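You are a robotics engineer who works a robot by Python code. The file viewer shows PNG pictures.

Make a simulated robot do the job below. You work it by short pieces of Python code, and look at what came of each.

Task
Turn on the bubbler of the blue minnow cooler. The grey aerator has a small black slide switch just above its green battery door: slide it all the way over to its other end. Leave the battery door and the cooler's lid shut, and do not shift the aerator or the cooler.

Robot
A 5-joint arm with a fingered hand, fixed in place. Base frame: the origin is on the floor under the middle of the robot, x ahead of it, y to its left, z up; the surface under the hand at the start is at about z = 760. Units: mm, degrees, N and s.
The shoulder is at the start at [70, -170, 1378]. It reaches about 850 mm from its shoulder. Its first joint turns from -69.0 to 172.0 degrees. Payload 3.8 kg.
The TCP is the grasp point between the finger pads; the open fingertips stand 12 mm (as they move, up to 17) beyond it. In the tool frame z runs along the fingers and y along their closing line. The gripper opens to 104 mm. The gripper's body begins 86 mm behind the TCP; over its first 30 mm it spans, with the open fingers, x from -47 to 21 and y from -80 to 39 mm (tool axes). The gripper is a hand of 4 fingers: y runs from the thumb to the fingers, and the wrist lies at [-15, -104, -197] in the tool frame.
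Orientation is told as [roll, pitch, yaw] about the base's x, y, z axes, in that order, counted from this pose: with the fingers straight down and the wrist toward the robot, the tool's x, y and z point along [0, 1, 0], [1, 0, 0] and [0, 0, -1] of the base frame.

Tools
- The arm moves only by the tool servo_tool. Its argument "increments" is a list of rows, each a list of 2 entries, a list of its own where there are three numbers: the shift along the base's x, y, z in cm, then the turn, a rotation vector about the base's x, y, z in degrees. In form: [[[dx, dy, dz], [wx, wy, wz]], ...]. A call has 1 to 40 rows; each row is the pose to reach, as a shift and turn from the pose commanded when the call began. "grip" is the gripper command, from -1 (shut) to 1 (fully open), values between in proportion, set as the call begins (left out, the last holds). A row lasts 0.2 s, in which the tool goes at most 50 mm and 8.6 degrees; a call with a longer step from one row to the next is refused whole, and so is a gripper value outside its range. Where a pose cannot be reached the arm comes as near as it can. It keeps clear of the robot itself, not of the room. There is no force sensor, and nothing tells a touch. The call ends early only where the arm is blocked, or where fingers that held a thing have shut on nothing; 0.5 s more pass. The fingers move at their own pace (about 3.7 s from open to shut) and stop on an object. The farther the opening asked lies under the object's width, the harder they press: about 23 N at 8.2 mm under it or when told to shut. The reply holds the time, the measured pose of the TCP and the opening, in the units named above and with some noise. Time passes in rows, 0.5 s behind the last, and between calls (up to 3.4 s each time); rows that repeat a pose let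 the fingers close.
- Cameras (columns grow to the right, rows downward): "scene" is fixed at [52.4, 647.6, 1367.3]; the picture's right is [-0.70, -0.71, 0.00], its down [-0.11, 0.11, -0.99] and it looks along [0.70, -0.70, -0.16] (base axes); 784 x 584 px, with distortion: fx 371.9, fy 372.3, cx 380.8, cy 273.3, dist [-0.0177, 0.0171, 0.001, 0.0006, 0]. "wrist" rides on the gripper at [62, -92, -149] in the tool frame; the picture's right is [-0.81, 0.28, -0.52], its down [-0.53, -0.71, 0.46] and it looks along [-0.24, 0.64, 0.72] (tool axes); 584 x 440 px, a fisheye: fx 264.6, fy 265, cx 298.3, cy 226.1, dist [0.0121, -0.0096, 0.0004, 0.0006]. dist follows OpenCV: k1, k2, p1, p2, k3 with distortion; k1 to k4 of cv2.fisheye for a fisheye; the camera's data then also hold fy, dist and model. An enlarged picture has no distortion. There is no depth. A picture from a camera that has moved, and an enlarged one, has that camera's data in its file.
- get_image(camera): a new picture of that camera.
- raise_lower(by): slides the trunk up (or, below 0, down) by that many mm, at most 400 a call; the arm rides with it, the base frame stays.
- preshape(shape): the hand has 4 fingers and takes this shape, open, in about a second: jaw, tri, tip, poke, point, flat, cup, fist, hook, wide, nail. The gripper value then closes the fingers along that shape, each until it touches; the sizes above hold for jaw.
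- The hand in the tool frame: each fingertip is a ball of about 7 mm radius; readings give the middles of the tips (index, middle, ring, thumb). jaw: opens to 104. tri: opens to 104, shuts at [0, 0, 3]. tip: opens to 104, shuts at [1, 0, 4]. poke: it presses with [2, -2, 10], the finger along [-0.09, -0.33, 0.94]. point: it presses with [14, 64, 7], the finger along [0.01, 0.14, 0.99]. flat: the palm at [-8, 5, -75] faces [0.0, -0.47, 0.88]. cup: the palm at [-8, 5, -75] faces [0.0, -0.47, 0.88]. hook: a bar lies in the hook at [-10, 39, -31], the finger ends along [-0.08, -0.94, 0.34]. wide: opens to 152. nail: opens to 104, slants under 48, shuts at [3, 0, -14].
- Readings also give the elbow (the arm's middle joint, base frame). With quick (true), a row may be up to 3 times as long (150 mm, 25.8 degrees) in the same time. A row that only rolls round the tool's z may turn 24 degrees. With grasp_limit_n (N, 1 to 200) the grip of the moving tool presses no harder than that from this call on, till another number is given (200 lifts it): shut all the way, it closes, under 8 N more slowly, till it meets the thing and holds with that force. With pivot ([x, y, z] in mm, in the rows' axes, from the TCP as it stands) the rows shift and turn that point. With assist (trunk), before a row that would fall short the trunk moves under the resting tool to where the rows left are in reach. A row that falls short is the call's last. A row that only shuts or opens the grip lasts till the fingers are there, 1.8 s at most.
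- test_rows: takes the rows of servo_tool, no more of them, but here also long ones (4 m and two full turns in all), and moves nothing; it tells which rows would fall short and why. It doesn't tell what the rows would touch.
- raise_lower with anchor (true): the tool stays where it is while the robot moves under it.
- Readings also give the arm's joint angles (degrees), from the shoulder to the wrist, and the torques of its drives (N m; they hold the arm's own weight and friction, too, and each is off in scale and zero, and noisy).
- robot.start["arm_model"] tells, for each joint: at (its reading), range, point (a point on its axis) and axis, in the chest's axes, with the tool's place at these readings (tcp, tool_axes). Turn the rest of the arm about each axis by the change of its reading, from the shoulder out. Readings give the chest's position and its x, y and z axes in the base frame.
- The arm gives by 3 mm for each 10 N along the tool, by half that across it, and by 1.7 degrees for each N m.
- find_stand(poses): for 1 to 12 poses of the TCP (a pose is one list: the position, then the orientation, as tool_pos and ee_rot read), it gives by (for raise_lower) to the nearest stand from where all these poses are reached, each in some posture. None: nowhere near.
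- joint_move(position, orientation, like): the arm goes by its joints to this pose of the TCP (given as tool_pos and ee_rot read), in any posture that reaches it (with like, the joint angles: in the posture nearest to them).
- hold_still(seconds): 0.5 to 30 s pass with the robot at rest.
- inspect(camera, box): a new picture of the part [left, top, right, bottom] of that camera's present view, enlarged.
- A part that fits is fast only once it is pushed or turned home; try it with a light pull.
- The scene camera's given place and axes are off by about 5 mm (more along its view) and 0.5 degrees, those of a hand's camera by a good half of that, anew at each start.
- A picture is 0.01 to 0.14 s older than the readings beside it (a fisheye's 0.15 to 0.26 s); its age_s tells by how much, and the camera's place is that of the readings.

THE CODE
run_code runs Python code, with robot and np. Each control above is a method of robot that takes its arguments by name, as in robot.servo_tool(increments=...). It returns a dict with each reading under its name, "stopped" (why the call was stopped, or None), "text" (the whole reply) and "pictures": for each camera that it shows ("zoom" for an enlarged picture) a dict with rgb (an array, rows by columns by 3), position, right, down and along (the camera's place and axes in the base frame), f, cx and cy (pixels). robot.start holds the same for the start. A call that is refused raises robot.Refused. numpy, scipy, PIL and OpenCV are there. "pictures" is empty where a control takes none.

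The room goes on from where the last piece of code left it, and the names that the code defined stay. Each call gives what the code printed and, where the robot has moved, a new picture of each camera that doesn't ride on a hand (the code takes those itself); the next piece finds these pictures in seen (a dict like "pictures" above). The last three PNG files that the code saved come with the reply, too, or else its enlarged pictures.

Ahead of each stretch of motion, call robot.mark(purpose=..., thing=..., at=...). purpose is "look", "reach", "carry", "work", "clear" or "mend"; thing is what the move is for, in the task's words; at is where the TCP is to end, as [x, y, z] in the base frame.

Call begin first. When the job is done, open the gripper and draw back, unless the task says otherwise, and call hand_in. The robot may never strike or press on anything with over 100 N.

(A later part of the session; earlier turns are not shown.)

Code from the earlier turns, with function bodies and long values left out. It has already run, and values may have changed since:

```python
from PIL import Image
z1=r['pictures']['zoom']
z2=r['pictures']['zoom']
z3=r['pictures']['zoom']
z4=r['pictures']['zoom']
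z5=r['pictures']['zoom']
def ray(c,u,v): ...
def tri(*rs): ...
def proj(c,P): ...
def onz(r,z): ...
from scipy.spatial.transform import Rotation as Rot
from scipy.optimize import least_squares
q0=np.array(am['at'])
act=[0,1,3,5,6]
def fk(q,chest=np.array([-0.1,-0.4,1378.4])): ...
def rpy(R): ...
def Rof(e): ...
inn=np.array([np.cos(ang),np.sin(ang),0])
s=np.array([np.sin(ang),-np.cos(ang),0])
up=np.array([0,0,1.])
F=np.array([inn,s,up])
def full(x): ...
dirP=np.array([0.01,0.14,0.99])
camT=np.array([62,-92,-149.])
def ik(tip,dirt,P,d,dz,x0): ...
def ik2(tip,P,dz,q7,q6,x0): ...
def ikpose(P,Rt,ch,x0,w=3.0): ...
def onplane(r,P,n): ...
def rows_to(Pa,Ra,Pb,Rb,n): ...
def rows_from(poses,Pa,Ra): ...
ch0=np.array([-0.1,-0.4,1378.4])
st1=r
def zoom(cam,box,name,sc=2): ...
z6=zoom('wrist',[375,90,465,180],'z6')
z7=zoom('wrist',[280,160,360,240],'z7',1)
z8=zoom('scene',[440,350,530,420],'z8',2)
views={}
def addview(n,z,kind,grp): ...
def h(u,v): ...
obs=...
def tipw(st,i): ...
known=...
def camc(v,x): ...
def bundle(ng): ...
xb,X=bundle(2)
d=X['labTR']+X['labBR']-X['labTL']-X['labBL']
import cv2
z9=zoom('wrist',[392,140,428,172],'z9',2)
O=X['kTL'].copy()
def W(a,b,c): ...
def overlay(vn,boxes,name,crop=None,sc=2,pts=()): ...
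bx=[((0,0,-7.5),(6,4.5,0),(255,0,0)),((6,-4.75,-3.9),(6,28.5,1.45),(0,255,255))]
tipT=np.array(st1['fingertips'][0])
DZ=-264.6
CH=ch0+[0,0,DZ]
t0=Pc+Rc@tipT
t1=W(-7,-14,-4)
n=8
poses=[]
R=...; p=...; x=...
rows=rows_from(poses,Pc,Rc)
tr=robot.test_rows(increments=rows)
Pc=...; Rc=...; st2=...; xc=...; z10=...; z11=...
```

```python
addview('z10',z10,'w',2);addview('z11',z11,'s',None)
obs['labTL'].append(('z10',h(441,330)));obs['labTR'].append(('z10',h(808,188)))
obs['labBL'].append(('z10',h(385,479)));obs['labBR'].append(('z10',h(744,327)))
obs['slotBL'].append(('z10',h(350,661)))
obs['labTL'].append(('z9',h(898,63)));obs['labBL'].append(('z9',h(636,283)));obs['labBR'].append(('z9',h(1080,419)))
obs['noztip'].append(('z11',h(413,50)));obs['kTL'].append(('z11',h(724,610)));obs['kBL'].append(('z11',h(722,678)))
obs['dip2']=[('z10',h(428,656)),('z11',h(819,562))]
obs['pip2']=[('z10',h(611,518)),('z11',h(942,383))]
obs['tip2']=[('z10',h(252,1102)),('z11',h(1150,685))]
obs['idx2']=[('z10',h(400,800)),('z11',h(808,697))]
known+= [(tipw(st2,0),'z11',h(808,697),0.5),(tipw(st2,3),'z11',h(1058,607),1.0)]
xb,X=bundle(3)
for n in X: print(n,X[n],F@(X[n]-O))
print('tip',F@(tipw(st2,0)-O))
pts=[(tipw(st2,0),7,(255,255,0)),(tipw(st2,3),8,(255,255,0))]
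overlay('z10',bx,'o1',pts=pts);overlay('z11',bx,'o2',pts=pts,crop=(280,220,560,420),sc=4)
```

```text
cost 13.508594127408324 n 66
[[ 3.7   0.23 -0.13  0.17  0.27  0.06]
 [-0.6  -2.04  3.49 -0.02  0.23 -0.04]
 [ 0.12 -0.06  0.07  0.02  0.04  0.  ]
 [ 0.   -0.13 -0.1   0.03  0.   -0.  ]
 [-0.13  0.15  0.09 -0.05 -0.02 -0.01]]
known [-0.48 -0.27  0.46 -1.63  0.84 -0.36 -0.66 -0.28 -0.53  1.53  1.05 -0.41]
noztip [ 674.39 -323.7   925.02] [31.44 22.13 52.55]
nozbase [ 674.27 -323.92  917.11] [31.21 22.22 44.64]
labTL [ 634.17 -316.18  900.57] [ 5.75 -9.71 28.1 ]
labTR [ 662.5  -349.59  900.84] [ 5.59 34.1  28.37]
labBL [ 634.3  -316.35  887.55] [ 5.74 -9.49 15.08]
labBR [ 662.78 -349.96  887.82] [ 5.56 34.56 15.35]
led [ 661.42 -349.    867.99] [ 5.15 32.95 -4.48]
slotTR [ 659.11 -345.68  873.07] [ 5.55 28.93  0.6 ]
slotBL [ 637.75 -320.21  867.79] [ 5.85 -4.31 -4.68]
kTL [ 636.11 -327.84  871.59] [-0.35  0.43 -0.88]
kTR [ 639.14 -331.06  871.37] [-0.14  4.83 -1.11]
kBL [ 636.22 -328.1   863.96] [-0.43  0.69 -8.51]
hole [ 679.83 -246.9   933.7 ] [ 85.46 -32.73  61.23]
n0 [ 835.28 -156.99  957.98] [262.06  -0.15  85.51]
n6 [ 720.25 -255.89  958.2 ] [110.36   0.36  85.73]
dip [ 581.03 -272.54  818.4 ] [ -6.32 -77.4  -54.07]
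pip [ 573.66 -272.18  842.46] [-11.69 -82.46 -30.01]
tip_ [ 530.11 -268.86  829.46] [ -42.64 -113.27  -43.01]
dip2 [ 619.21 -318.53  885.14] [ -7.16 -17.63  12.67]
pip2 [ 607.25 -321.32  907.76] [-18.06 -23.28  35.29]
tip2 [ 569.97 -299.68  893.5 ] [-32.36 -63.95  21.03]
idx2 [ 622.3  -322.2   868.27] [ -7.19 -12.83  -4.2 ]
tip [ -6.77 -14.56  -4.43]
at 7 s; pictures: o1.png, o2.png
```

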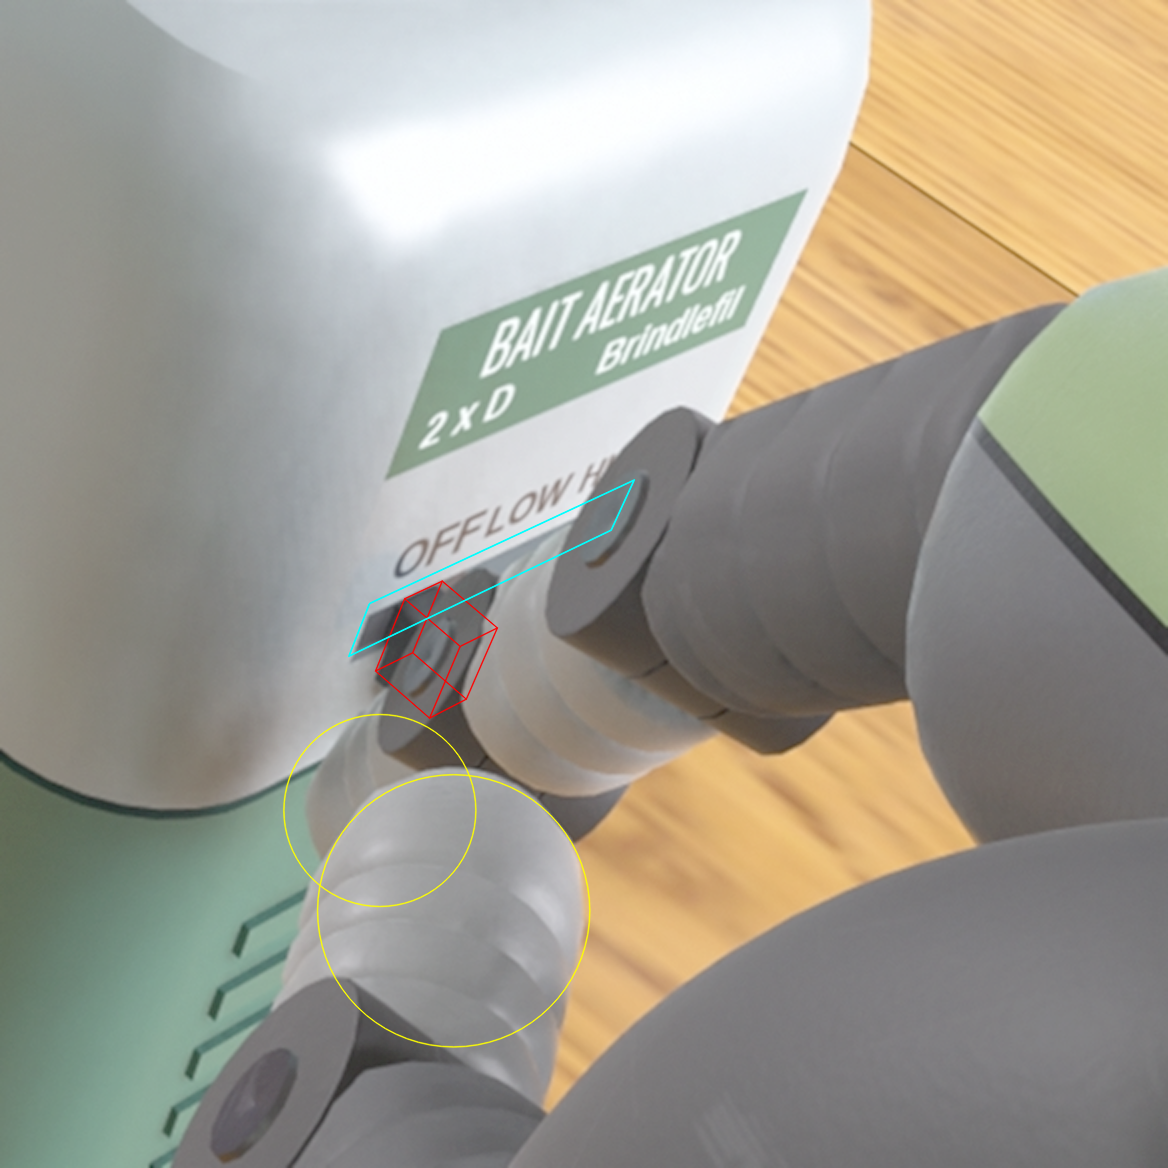

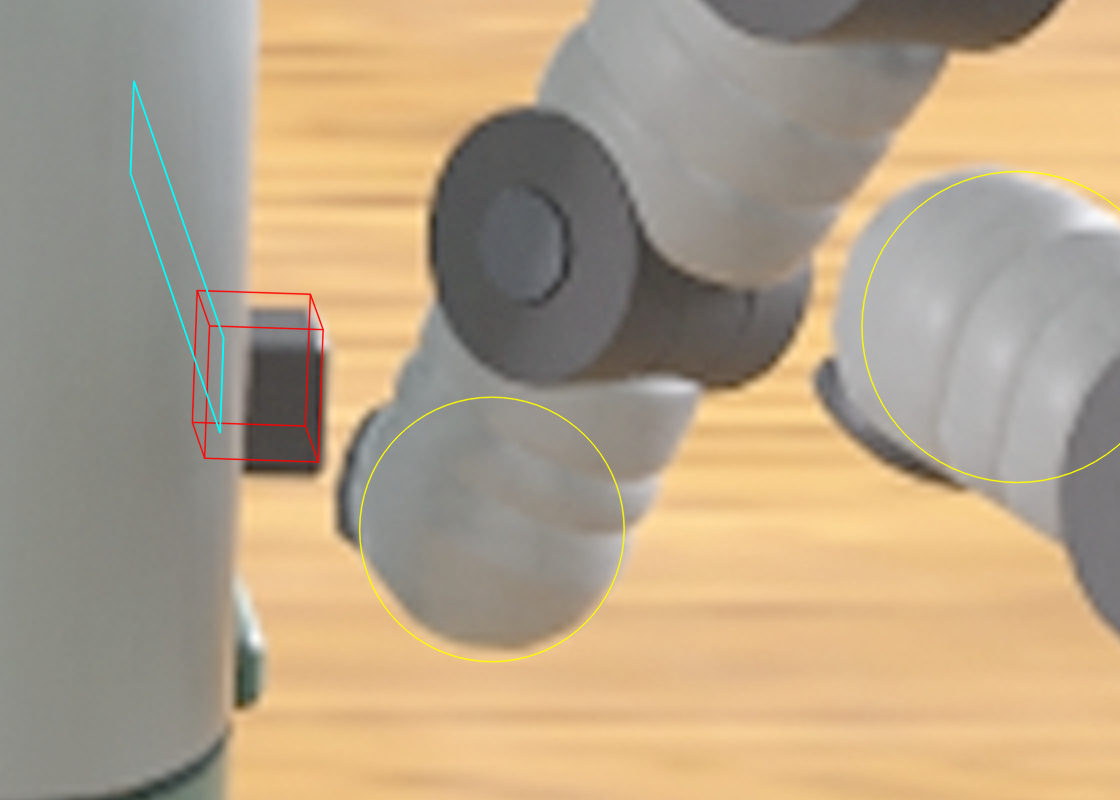

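```python
c9=camc(views['z9'],xb)
for n,uv in dict(plateL=(420,521),plateR=(537,546),slotR=(772,597),OFFl=(505,460),OFFr=(618,490),HIGHl=(738,512),HIGHr=(852,543)).items():
    print(n,F@(onplane(ray(c9,*h(*uv)),W(5.7,0,0),inn)-O))
def go(wps,q7=None,q6=None,purpose='work',thing='black slide switch of the aerator'):
    global xc,Pc,Rc
    poses=[];x=xc
    for i,w in enumerate(wps):
        u=(i+1)/len(wps)
        x,c,p,R,pts=ik2(tipT,W(*w),DZ,xc[4] if q7 is None else xc[4]+(q7-xc[4])*u,xc[3] if q6 is None else xc[3]+(q6-xc[3])*u,x[:3])
        assert c<0.01,(w,x,c)
        poses.append((p,R))
    print('end q',x,'fdir',F@R@dirP)
    rows=rows_from(poses,Pc,Rc)
    tr=robot.test_rows(increments=rows)
    assert tr['text'].startswith('every row'),tr['text']
    robot.mark(purpose=purpose,thing=thing,at=[float(v) for v in p])
    st=robot.servo_tool(increments=rows);print(st['text'])
    xc=x;Pc,Rc=p,R
    print('model',Pc,rpy(Rc),'tip meas',F@(tipw(st,0)-O))
    return st
wps=[(-5,-13.6,-4.2),(-3,-12.6,-4.4),(-2.0,-11,-4.5),(-1.7,-9,-4.5)]+[(-1.7,float(v),-4.5) for v in np.linspace(-7,12.5,11)]
st3=go(wps)
z12=zoom('wrist',[260,140,360,240],'z12',2)
z13=zoom('scene',[445,355,495,395],'z13',2)
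```

```text
plateL [ 5.7  -4.83  0.24]
plateR [5.7  5.77 0.38]
slotR [ 5.7  29.21  0.66]
OFFl [ 5.7  -4.13  4.64]
OFFr [5.7  6.52 4.59]
HIGHl [ 5.7  17.59  5.08]
HIGHr [ 5.7  29.84  5.  ]
end q [-48.51 142.01 107.96 -24.   165.  ] fdir [ 0.34  0.11 -0.93]
time_s: 10.4
tool_pos: [581.3, -328.8, 855.7]
ee_rot: [14.0, -7.7, -20.8]
finger_gap: 0.2
shape: point
fingertips: [[13.8, 61.7, 0.1], [-9.8, -6.6, -57.5], [-24.8, -10.1, -61.8], [16.5, 29.8, -27.7]]
joint angles: [-48.5, 142.0, 0.0, 108.3, 0.0, -24.6, 165.1]
joint torques: [14.22, 3.88, -0.4, -4.86, -0.19, -1.39, -0.23]
elbow: [288.4, -378.7, 1269.8]
joints allow a turn about the tool's z of: [0.0, 0.0]
trunk travel left (down, up): [-566.0, 374.0]
chest position: [-0.9, -0.2, 1114.2]
chest axes: [[1.0, 0.0, 0.0006], [0.0, 1.0, 0.0002], [-0.0006, -0.0002, 1.0]]
model [ 581.34 -329.13  856.72] [ 13.94  -7.5  -20.56] tip meas [-1.73 12.36 -5.29]
z12 {'position': array([ 483.1, -266.1, 1001.7]), 'right': array([-0.1 , -0.93,  0.34]), 'down': array([-0.73, -0.16, -0.66]), 'along': array([ 0.67, -0.32, -0.67]), 'f': 1471.3, 'cx': 222.0, 'cy': 504.6, 'age_s': 0.223}
z13 {'position': array([  52.4,  647.6, 1367.3]), 'right': array([-0.7 , -0.71,  0.  ]), 'down': array([-0.11,  0.11, -0.99]), 'along': array([ 0.7 , -0.7 , -0.16]), 'f': 5435.0, 'cx': -913.2, 'cy': -1193.6, 'age_s': 0.09}
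at 10 s; pictures: scene, z12.png, z13.png
```

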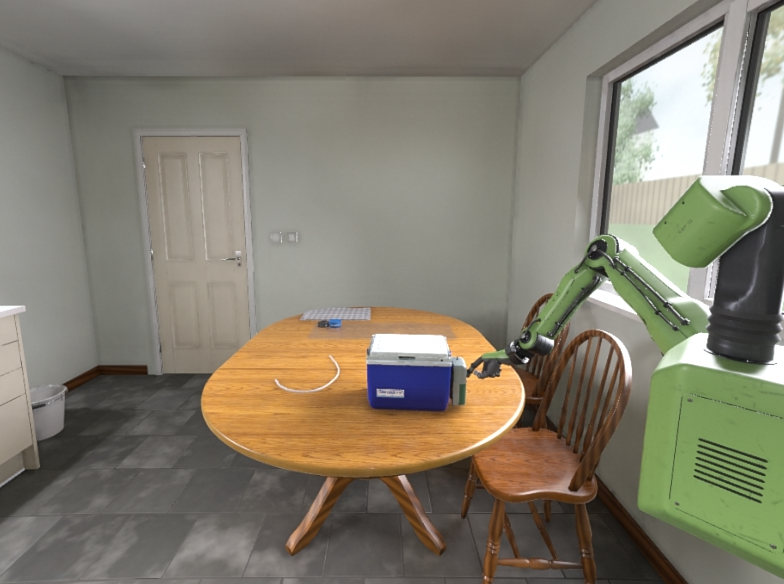

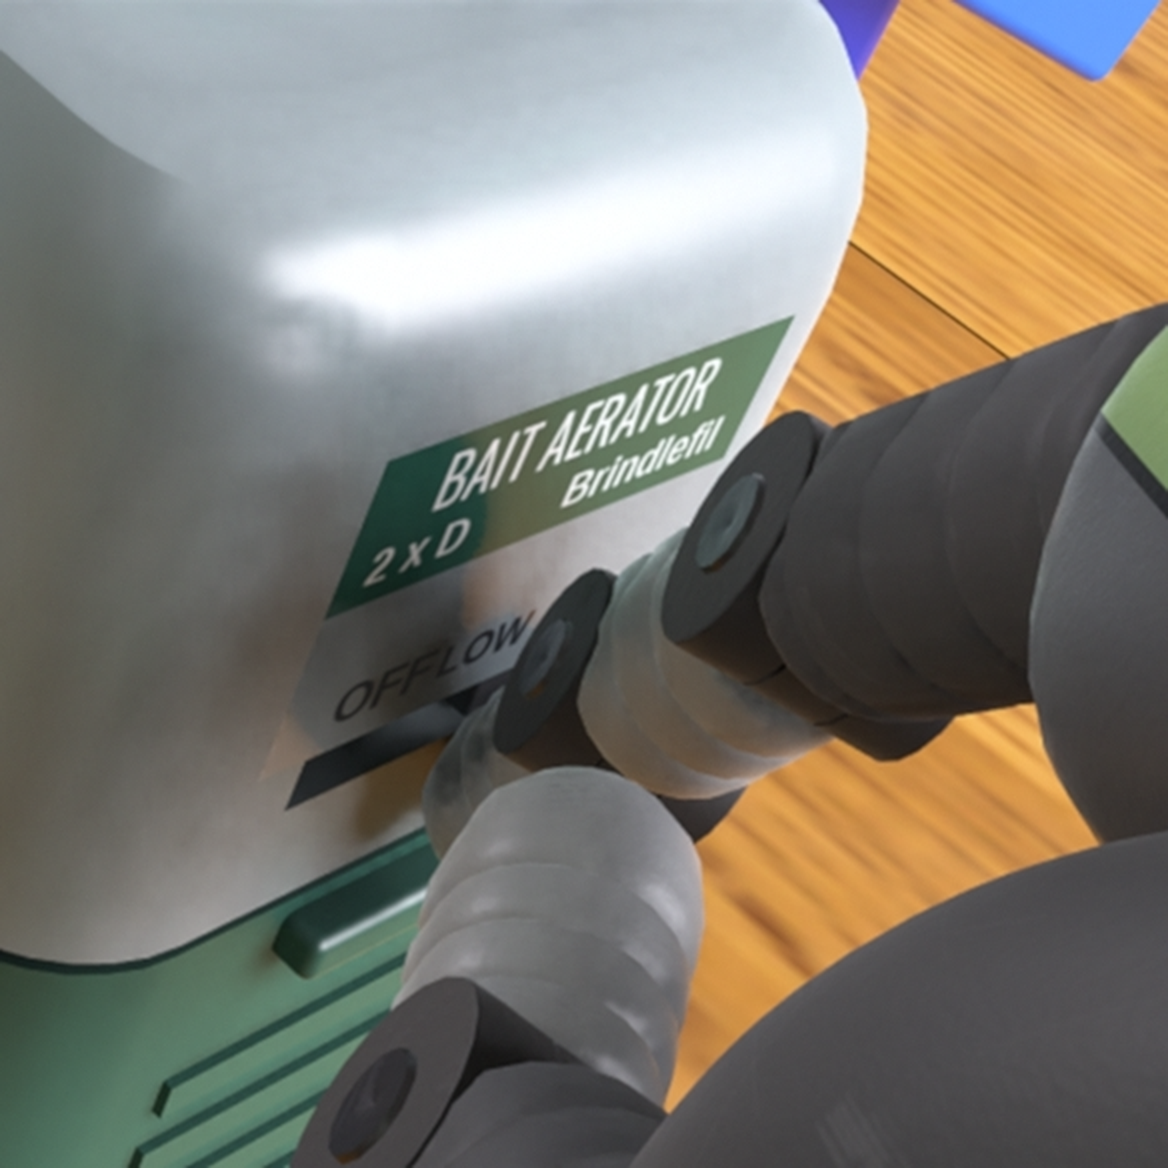

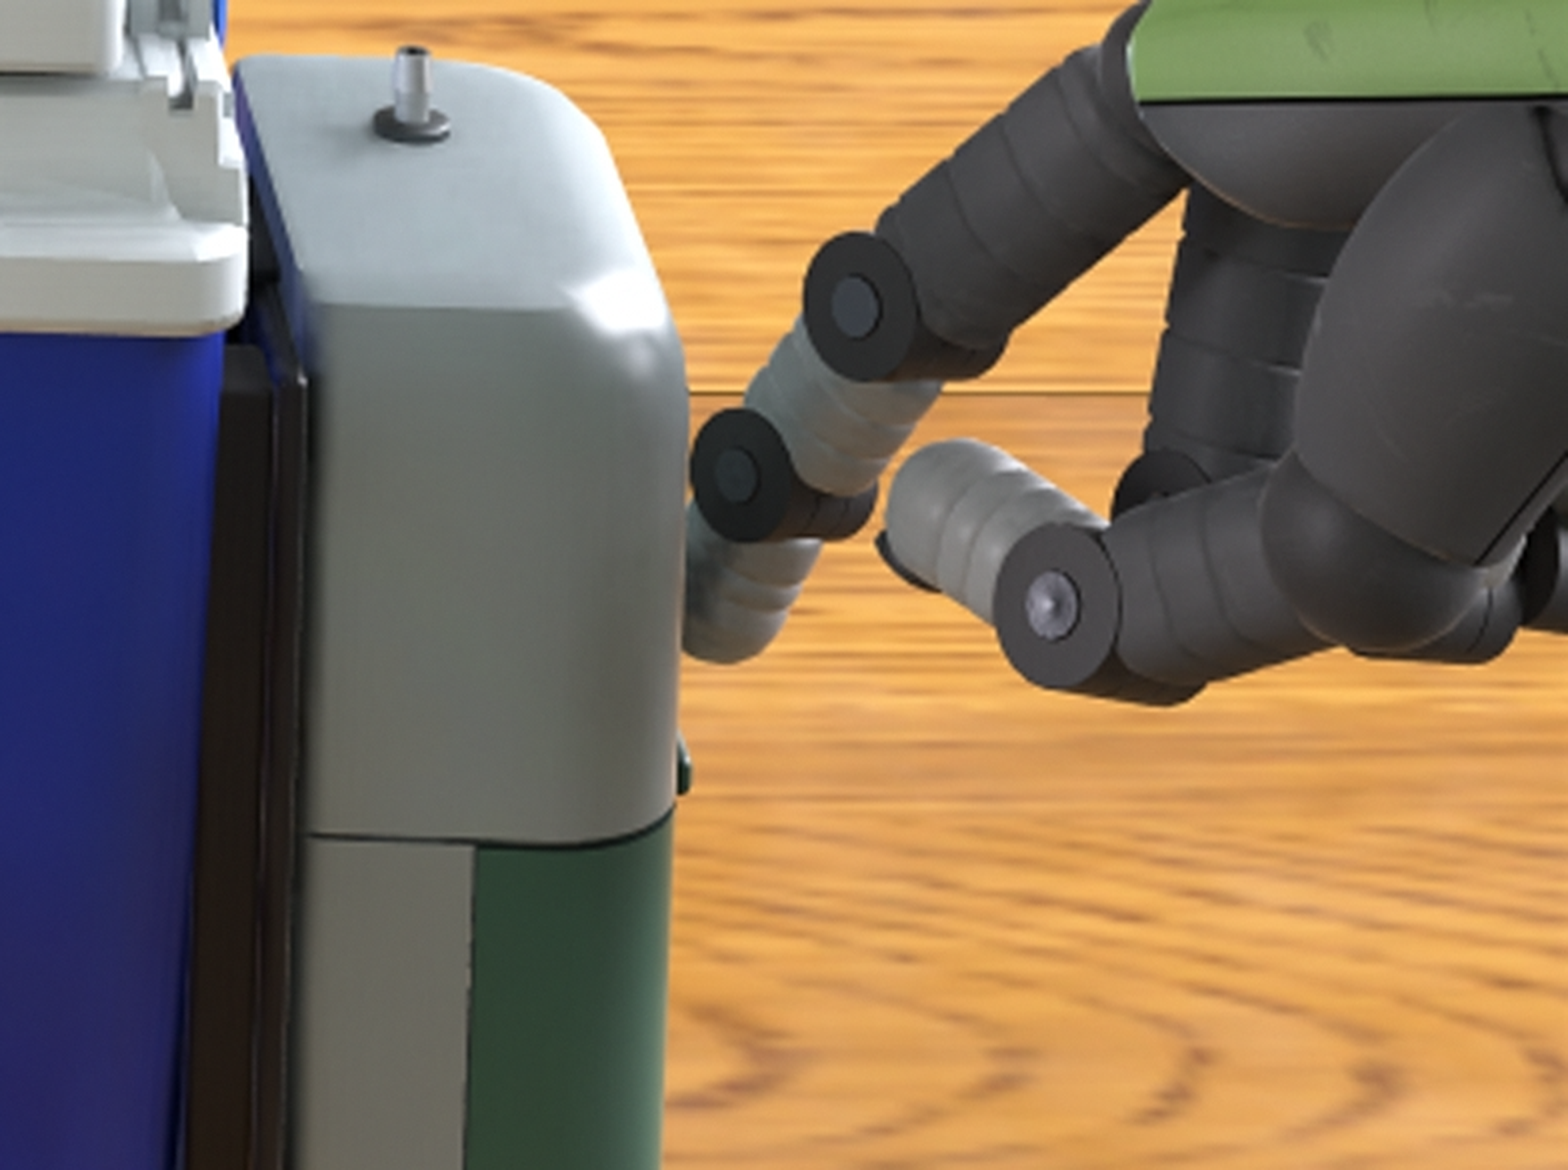

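```python
z14=zoom('wrist',[278,160,334,216],'z14',2)
addview('z12',z12,'w',3);addview('z14',z14,'w',3);addview('z13',z13,'s',None)
obs['labTL'].append(('z12',h(387,463)));obs['labTR'].append(('z12',h(796,315)))
obs['labBL'].append(('z12',h(325,619)));obs['slotBL'].append(('z12',h(285,810)))
obs['dip3']=[('z12',h(544,657)),('z13',h(735,475))]
obs['pip3']=[('z12',h(729,522)),('z13',h(854,306))]
xb,X=bundle(4)
for n in ('labTL','labTR','slotBL','slotTR','kTL','dip2','dip3'): print(n,F@(X[n]-O))
c=camc(views['z12'],xb)
for n,uv in dict(slotTL=(305,761),slotBL=(285,810),plateTL=(441,700),plateCorner=(466,712)).items():
    print(n,F@(onplane(ray(c,*h(*uv)),W(5.7,0,0),inn)-O))
ticks=[((5.7,v,0.6),(5.7,v,2),(255,0,0)) for v in (-5,0,5,10,15,20,25,29)]
overlay('z14',ticks,'o1',crop=(20,280,400,520),sc=4)
overlay('z9',ticks,'o2',crop=(150,230,410,390),sc=5)
```

```text
z14 {'position': array([ 483.1, -266.1, 1001.7]), 'right': array([-0.1 , -0.93,  0.34]), 'down': array([-0.73, -0.16, -0.66]), 'along': array([ 0.67, -0.32, -0.67]), 'f': 2178.6, 'cx': 225.9, 'cy': 612.8, 'age_s': 0.223}
cost 15.170971871224001 n 76
[[ 3.59  0.16  0.51  0.15  0.28  0.02]
 [-0.79 -2.23  3.76 -0.05  0.26 -0.01]
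 [ 0.1  -0.05  0.04  0.02  0.03  0.  ]
 [ 0.03 -0.12 -0.14  0.03  0.01 -0.  ]
 [-0.11  0.2   0.07 -0.05 -0.01 -0.01]
 [-0.04 -0.08  0.09  0.01 -0.01  0.01]]
known [-0.56 -0.25  0.44 -1.59  0.9  -0.3  -0.64 -0.25 -0.55  1.47  1.07 -0.42]
labTL [ 5.72 -9.83 27.98]
labTR [ 5.54 34.11 28.31]
slotBL [ 5.8  -4.39 -4.77]
slotTR [ 5.51 28.87  0.52]
kTL [-0.36  0.38 -0.93]
dip2 [ -7.15 -17.7   12.65]
dip3 [-1.97  6.31 11.98]
slotTL [ 5.7  -4.68  0.  ]
slotBL [ 5.7  -4.52 -4.87]
plateTL [5.7  9.96 0.05]
plateCorner [ 5.7  14.44 -2.92]
at 10 s; pictures: z14.png, o1.png, o2.png
```

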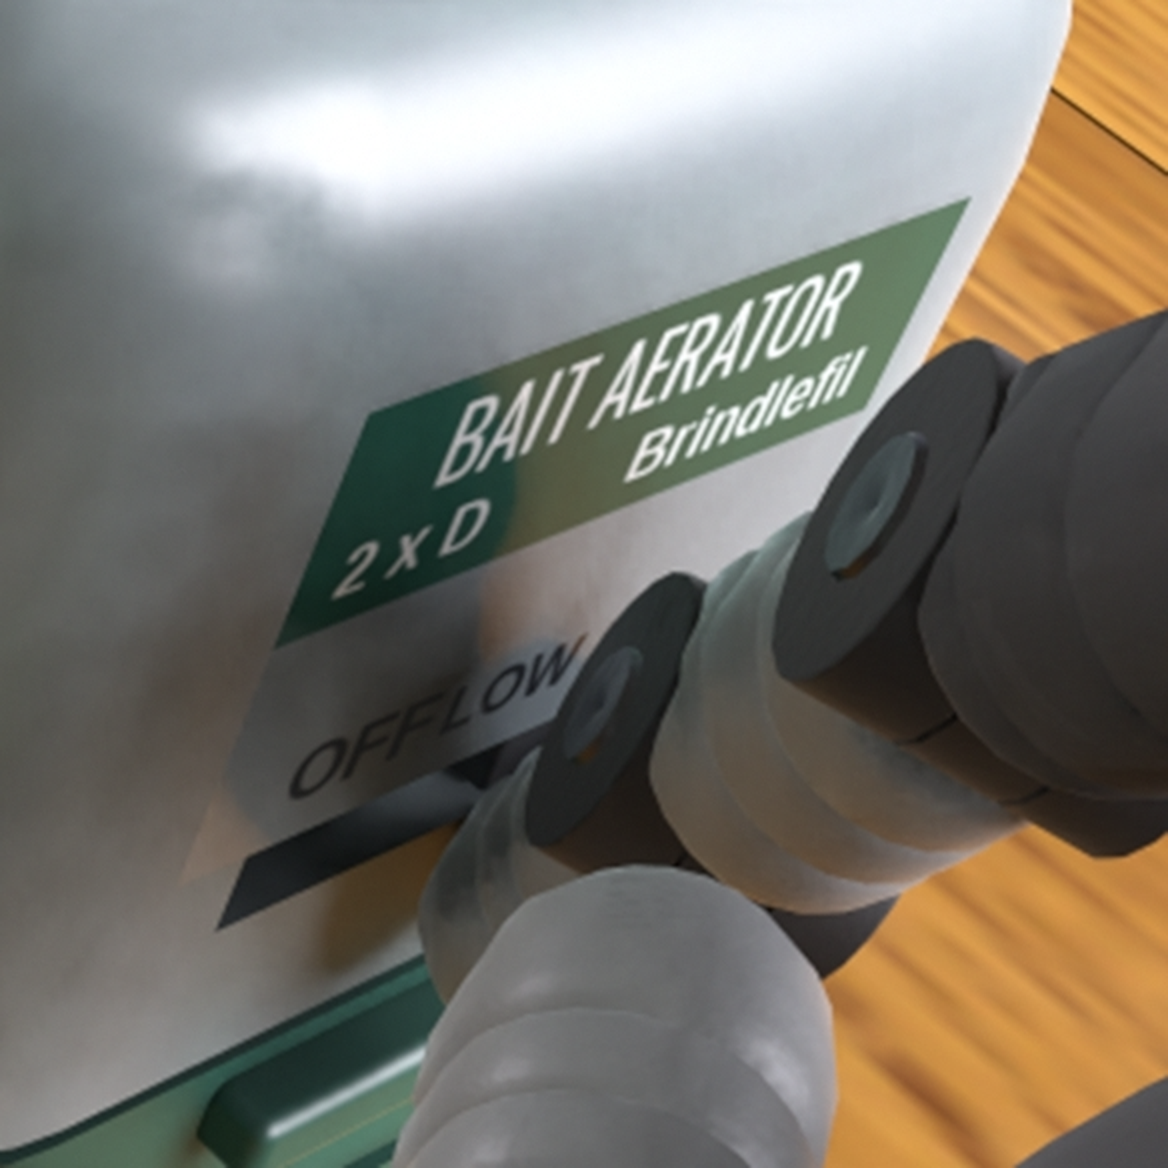

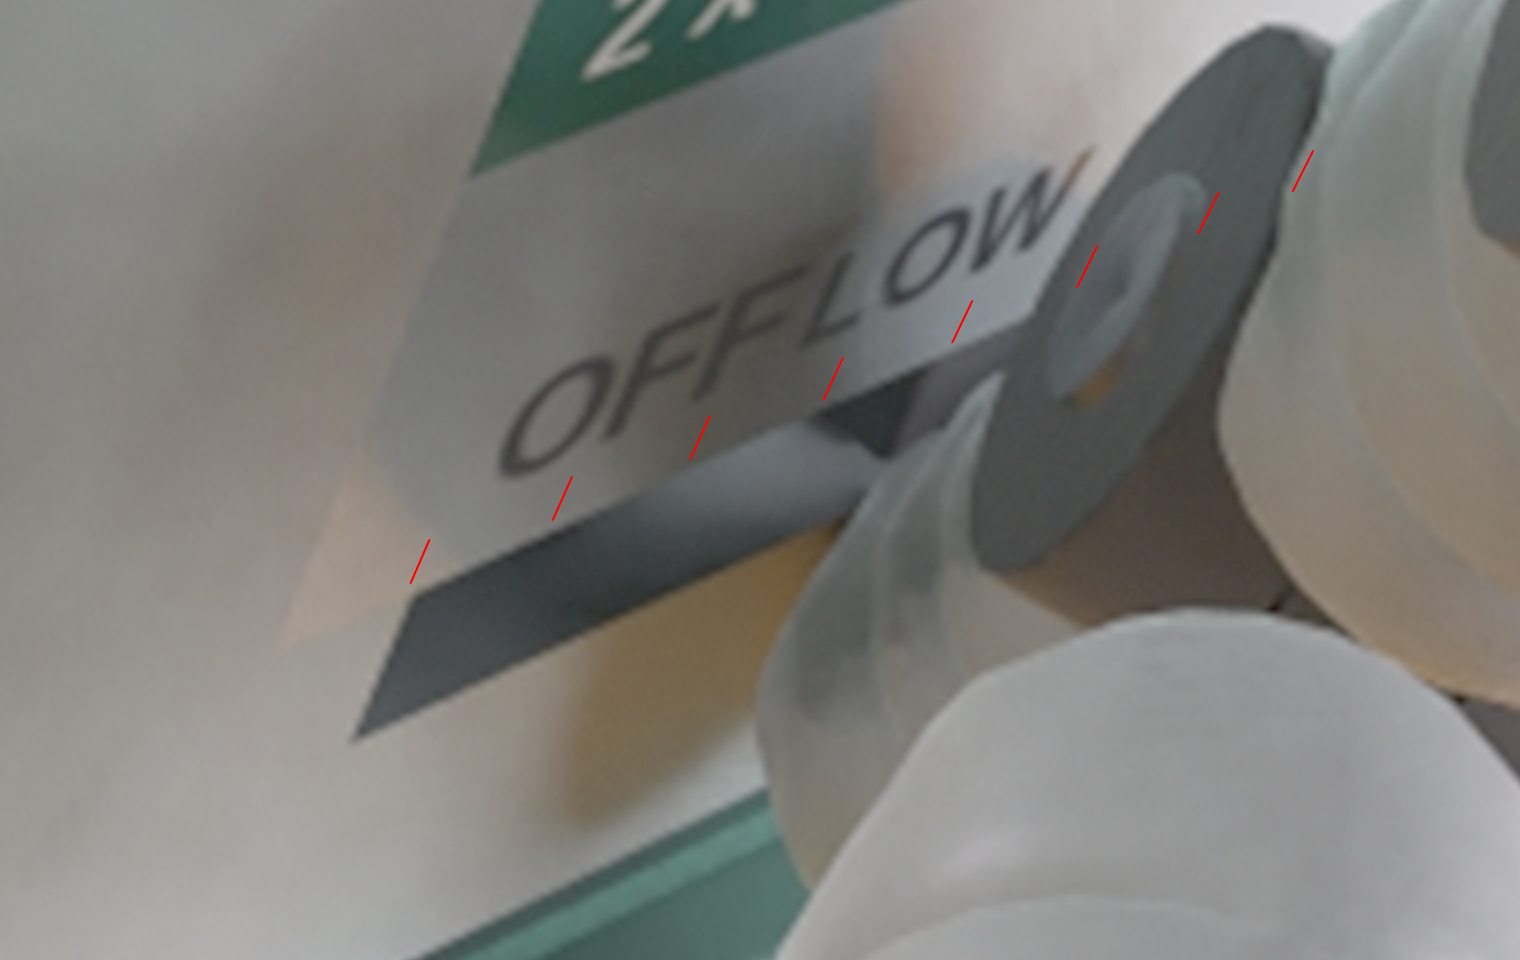

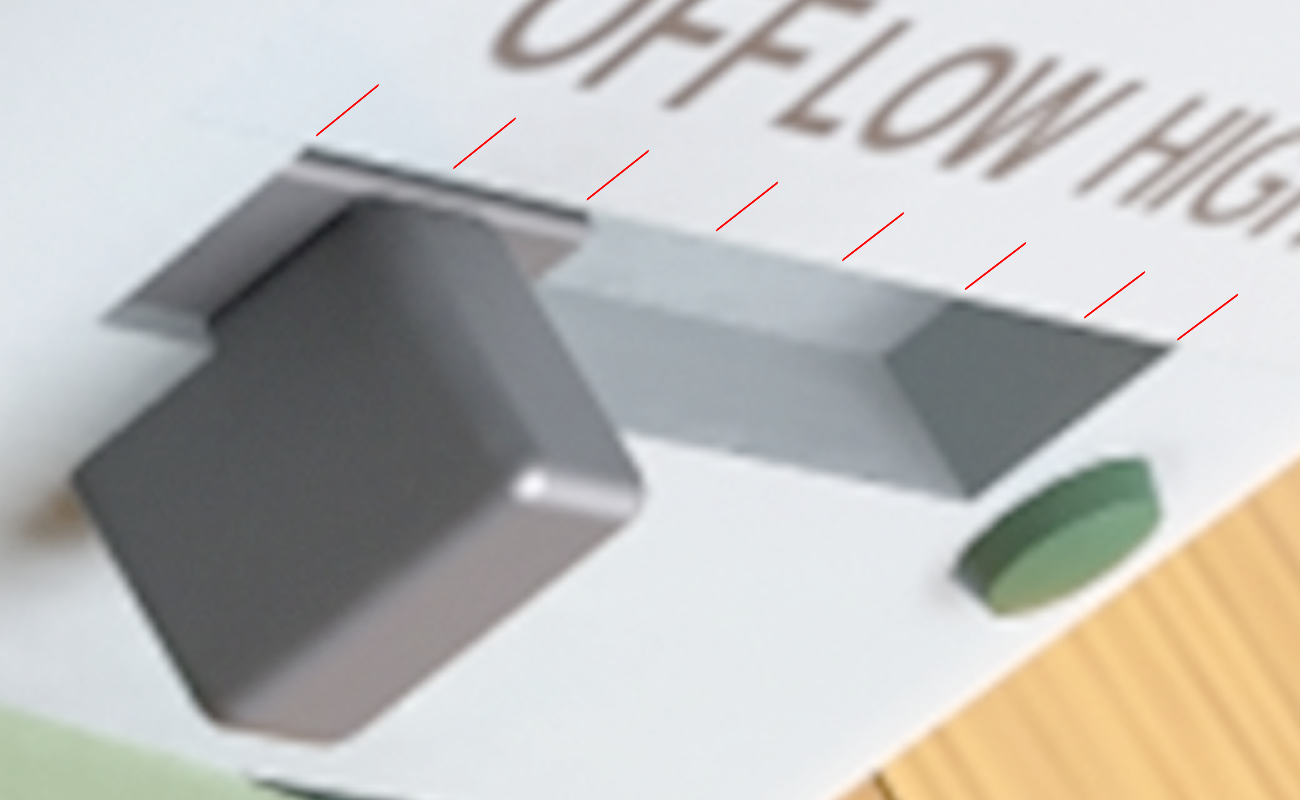

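```python
st4=go([(-1.7,14.2,-4.4),(-1.7,15.8,-4.3),(-1.7,17.0,-4.2)])
z15=zoom('wrist',[272,160,328,216],'z15',2)
z16=zoom('scene',[445,355,495,395],'z16',2)
```

```text
end q [-48.81 142.12 107.27 -24.   165.  ] fdir [ 0.34  0.12 -0.93]
time_s: 11.2
tool_pos: [582.0, -330.3, 855.7]
ee_rot: [13.7, -7.7, -20.6]
finger_gap: 96.0
shape: point
fingertips: [[12.8, 60.3, 0.1], [-9.8, -6.6, -57.5], [-24.8, -10.1, -61.8], [16.5, 29.8, -27.7]]
joint angles: [-48.6, 142.0, 0.0, 107.6, 0.0, -24.0, 164.9]
joint torques: [14.96, 3.78, -0.46, -6.48, -0.26, -1.88, -0.18]
elbow: [288.8, -378.1, 1269.1]
joints allow a turn about the tool's z of: [0.0, 0.0]
trunk travel left (down, up): [-566.0, 374.0]
chest position: [-0.8, 0.1, 1114.2]
chest axes: [[1.0, 0.0001, 0.0005], [-0.0001, 1.0, -0.0001], [-0.0005, 0.0001, 1.0]]
model [ 584.34 -332.42  856.7 ] [ 13.66  -7.86 -20.72] tip meas [-3.5  13.1  -5.78]
z15 {'position': array([ 485.7, -267. , 1002.1]), 'right': array([-0.1 , -0.93,  0.34]), 'down': array([-0.73, -0.16, -0.66]), 'along': array([ 0.67, -0.32, -0.67]), 'f': 2178.6, 'cx': 277.4, 'cy': 612.2, 'age_s': 0.236}
z16 {'position': array([  52.4,  647.6, 1367.3]), 'right': array([-0.7 , -0.71,  0.  ]), 'down': array([-0.11,  0.11, -0.99]), 'along': array([ 0.7 , -0.7 , -0.16]), 'f': 5435.0, 'cx': -913.2, 'cy': -1193.6, 'age_s': 0.07}
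at 11 s; pictures: scene, z15.png, z16.png
```

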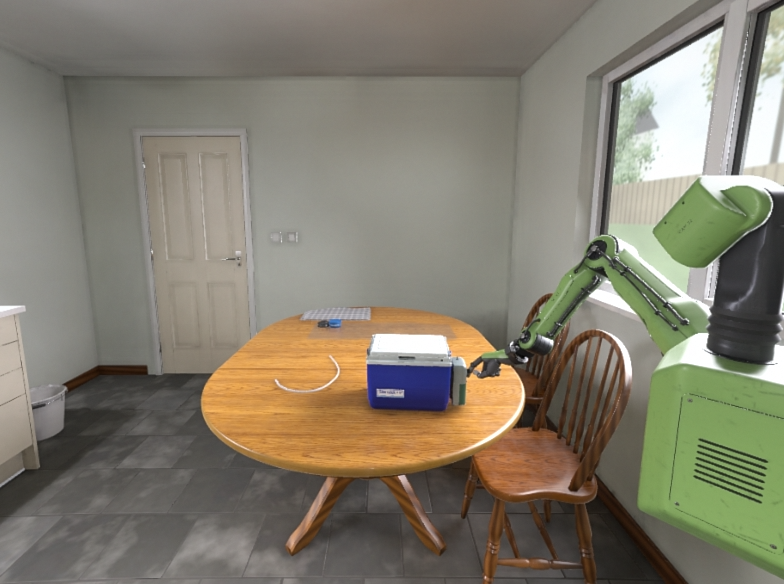

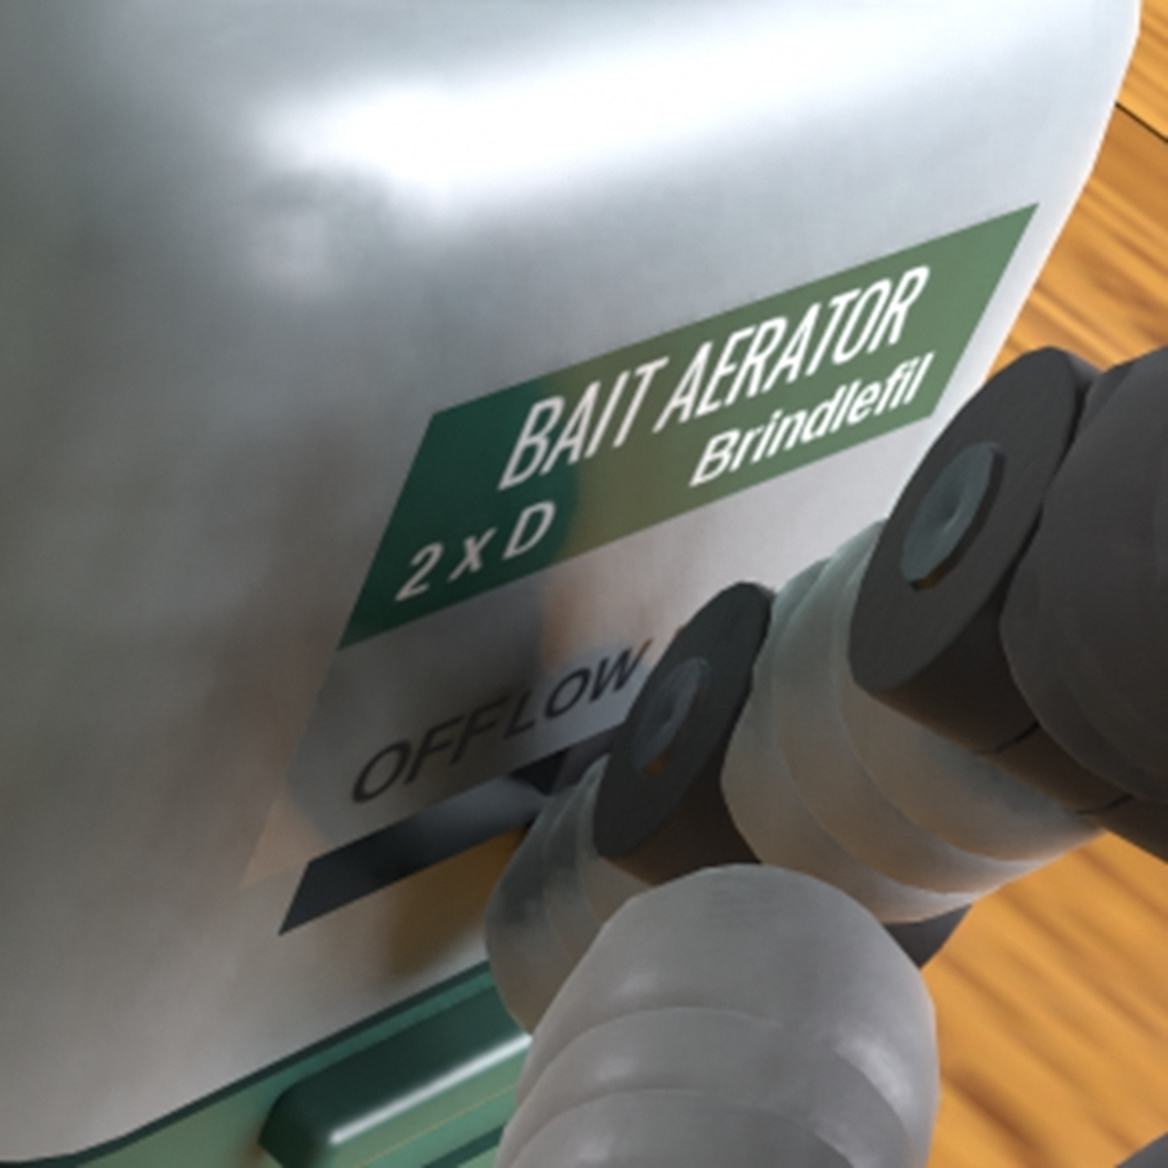

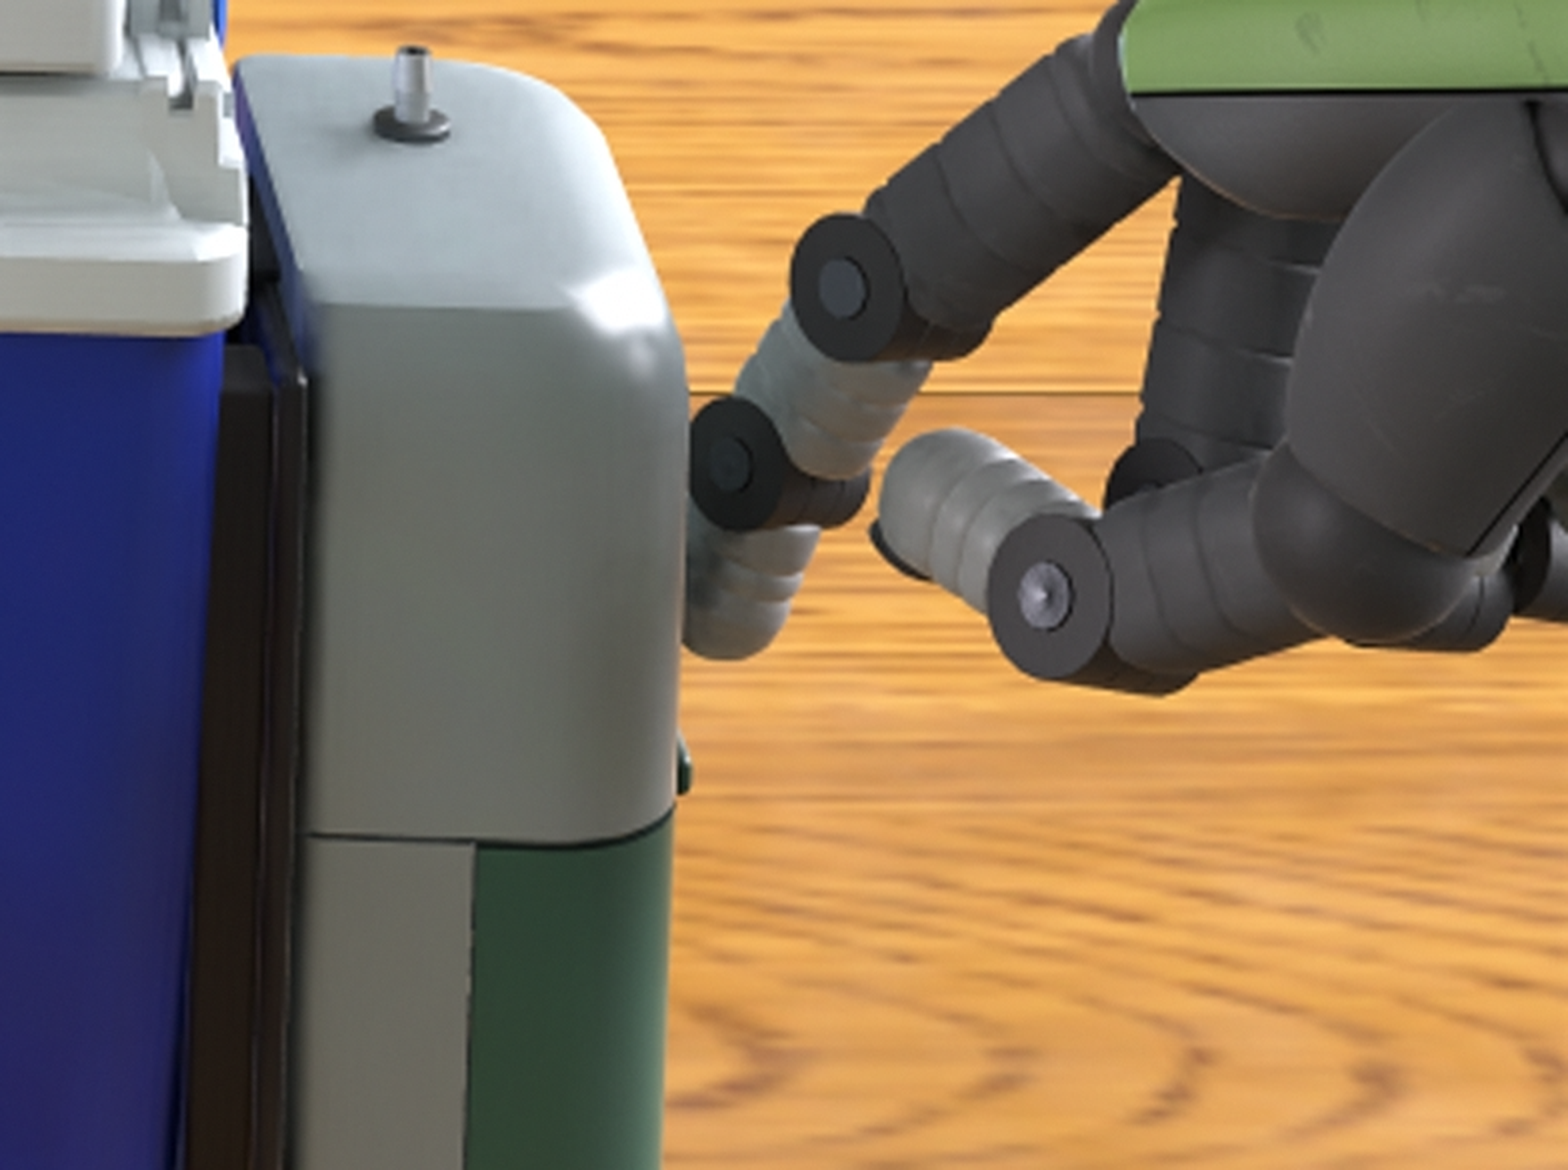

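```python
st5=go([(-3,12,-4.2),(-10,10,-3),(-28,10,2),(-55,10,14),(-82,10,27),(-95,10,34)],q7=158,purpose='clear')
z17=zoom('wrist',[230,70,370,210],'z17',2)
addview('z17',z17,'w',None)
print(proj(camc(views['z17'],xb),W(3,22,-4))*2)
z18=zoom('scene',[355,315,485,425],'z18',1)
```

```text
Traceback (most recent call last):
  File "code18", line 2, in <module>
    st5=go([(-3,12,-4.2),(-10,10,-3),(-28,10,2),(-55,10,14),(-82,10,27),(-95,10,34)],q7=158,purpose='clear')
  File "code15", line 11, in go
    assert c<0.01,(w,x,c)
           ^^^^^^
AssertionError: ((-95, 10, 34), array([-22.52,  81.83, 117.4 , -24.  , 158.  ]), np.float64(56.28875893161115))
at 11 s; pictures: none, as the robot has not moved
```

```python
camR=np.array([[-0.81,0.28,-0.52],[-0.53,-0.71,0.46],[-0.24,0.64,0.72]])
def wpix(p,R,P):
    q=camR@(R.T@(P-p)-camT);th=np.arctan2(np.hypot(q[0],q[1]),q[2])
    return np.array([298.3,226.1])+265*th*q[:2]/np.hypot(q[0],q[1])
for w in [(-55,5,15),(-65,-10,20),(-75,-20,25),(-80,-35,25)]:
    for q6,q7 in ((-24,165),(-32,160),(-40,160)):
        x,c,p,R,pts=ik2(tipT,W(*w),DZ,q7,q6,xc[:3])
        print(w,x.round(0),round(c,2),p.round(0),rpy(R).round(0),'cam',(F@(p+R@camT-O)).round(0),'pix',wpix(p,R,W(3,22,-4)).round(0),wpix(p,R,W(5,33,-4)).round(0))
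```

```text
(-55, 5, 15) [-38. 119. 116. -24. 165.] 0.0 [ 540. -342.  877.] [ 35.  -3. -34.] cam [-142. -138.  157.] pix [263. 195.] [268. 188.]
(-55, 5, 15) [-40. 122. 118. -32. 160.] 0.0 [ 540. -346.  872.] [ 27.  -9. -32.] cam [-133. -154.  144.] pix [261. 192.] [266. 187.]
(-55, 5, 15) [-42. 127. 120. -40. 160.] 0.0 [ 541. -347.  869.] [ 22. -13. -32.] cam [-123. -167.  133.] pix [259. 191.] [264. 186.]
(-65, -10, 20) [-33. 107. 119. -24. 165.] 0.0 [ 526. -331.  884.] [ 46.   1. -39.] cam [-167. -144.  161.] pix [266. 196.] [270. 189.]
(-65, -10, 20) [-35. 113. 122. -32. 160.] 0.0 [ 525. -335.  878.] [ 37.  -6. -36.] cam [-152. -162.  152.] pix [263. 193.] [267. 187.]
(-65, -10, 20) [-38. 119. 124. -40. 160.] 0.0 [ 525. -337.  875.] [ 30. -10. -36.] cam [-139. -175.  144.] pix [259. 191.] [264. 186.]
(-75, -20, 25) [-24.  81. 122. -24. 165.] 0.88 [ 520. -318.  896.] [ 71.  11. -46.] cam [-206. -145.  147.] pix [275. 209.] [276. 202.]
(-75, -20, 25) [-30.  98. 124. -32. 160.] 0.0 [ 515. -325.  886.] [ 50.  -1. -43.] cam [-177. -164.  156.] pix [264. 201.] [267. 195.]
(-75, -20, 25) [-34. 109. 127. -40. 160.] 0.0 [ 513. -329.  882.] [ 39.  -7. -41.] cam [-156. -179.  152.] pix [258. 195.] [261. 190.]
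(-80, -35, 25) [-24.  80. 123. -24. 165.] 57.49 [ 514. -308.  894.] [ 71.  12. -45.] cam [-205. -152.  145.] pix [278. 197.] [279. 190.]
(-80, -35, 25) [-24.  80. 126. -32. 160.] 6.81 [ 510. -308.  892.] [ 67.   8. -48.] cam [-197. -169.  147.] pix [272. 202.] [274. 196.]
(-80, -35, 25) [-31.  99. 129. -40. 160.] 0.0 [ 503. -316.  885.] [ 49.  -2. -45.] cam [-172. -186.  155.] pix [262. 194.] [265. 188.]
at 11 s; pictures: none, as the robot has not moved
```

```python
st5=go([(-3,12,-4.2),(-10,9,-3),(-24,4,2),(-42,-2,10),(-57,-7,16),(-65,-10,20)],q7=158,q6=-40,purpose='clear')
z17=zoom('wrist',[225,160,285,220],'z17',2)
z18=zoom('scene',[355,315,485,425],'z18',1)
z19=zoom('scene',[445,355,495,395],'z19',1)
```

```text
end q [-38.34 118.97 123.7  -40.   158.  ] fdir [ 0.54  0.17 -0.82]
time_s: 12.8
tool_pos: [524.5, -338.7, 873.7]
ee_rot: [28.6, -11.0, -34.5]
finger_gap: 0.0
shape: point
fingertips: [[13.2, 63.0, -0.7], [-9.8, -6.6, -57.5], [-24.8, -10.1, -61.8], [16.5, 29.8, -27.7]]
joint angles: [-38.3, 119.0, 0.0, 123.7, 0.0, -40.1, 158.0]
joint torques: [10.96, 6.59, -0.53, -1.92, -0.27, -0.51, -0.25]
elbow: [197.3, -465.5, 1223.7]
joints allow a turn about the tool's z of: [0.0, 0.0]
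trunk travel left (down, up): [-566.0, 374.0]
chest position: [-0.2, -1.7, 1113.5]
chest axes: [[1.0, 0.0001, -0.0001], [-0.0001, 1.0, 0.0001], [0.0001, -0.0001, 1.0]]
model [ 524.4  -338.27  874.39] [ 28.54 -10.92 -34.54] tip meas [-65.74  -8.26  20.06]
z17 {'position': array([ 416.9, -283.2, 1014.3]), 'right': array([-0.33, -0.94,  0.12]), 'down': array([-0.62,  0.12, -0.78]), 'along': array([ 0.71, -0.33, -0.62]), 'f': 2178.6, 'cx': 662.6, 'cy': 601.5, 'age_s': 0.229}
z18 {'position': array([  52.4,  647.6, 1367.3]), 'right': array([-0.7 , -0.71,  0.  ]), 'down': array([-0.11,  0.11, -0.99]), 'along': array([ 0.7 , -0.7 , -0.16]), 'f': 1974.9, 'cx': 183.5, 'cy': -221.3, 'age_s': 0.062}
z19 {'position': array([  52.4,  647.6, 1367.3]), 'right': array([-0.7 , -0.71,  0.  ]), 'down': array([-0.11,  0.11, -0.99]), 'along': array([ 0.7 , -0.7 , -0.16]), 'f': 5435.0, 'cx': -913.2, 'cy': -1193.6, 'age_s': 0.062}
at 13 s; pictures: scene, z17.png, z18.png, z19.png
```

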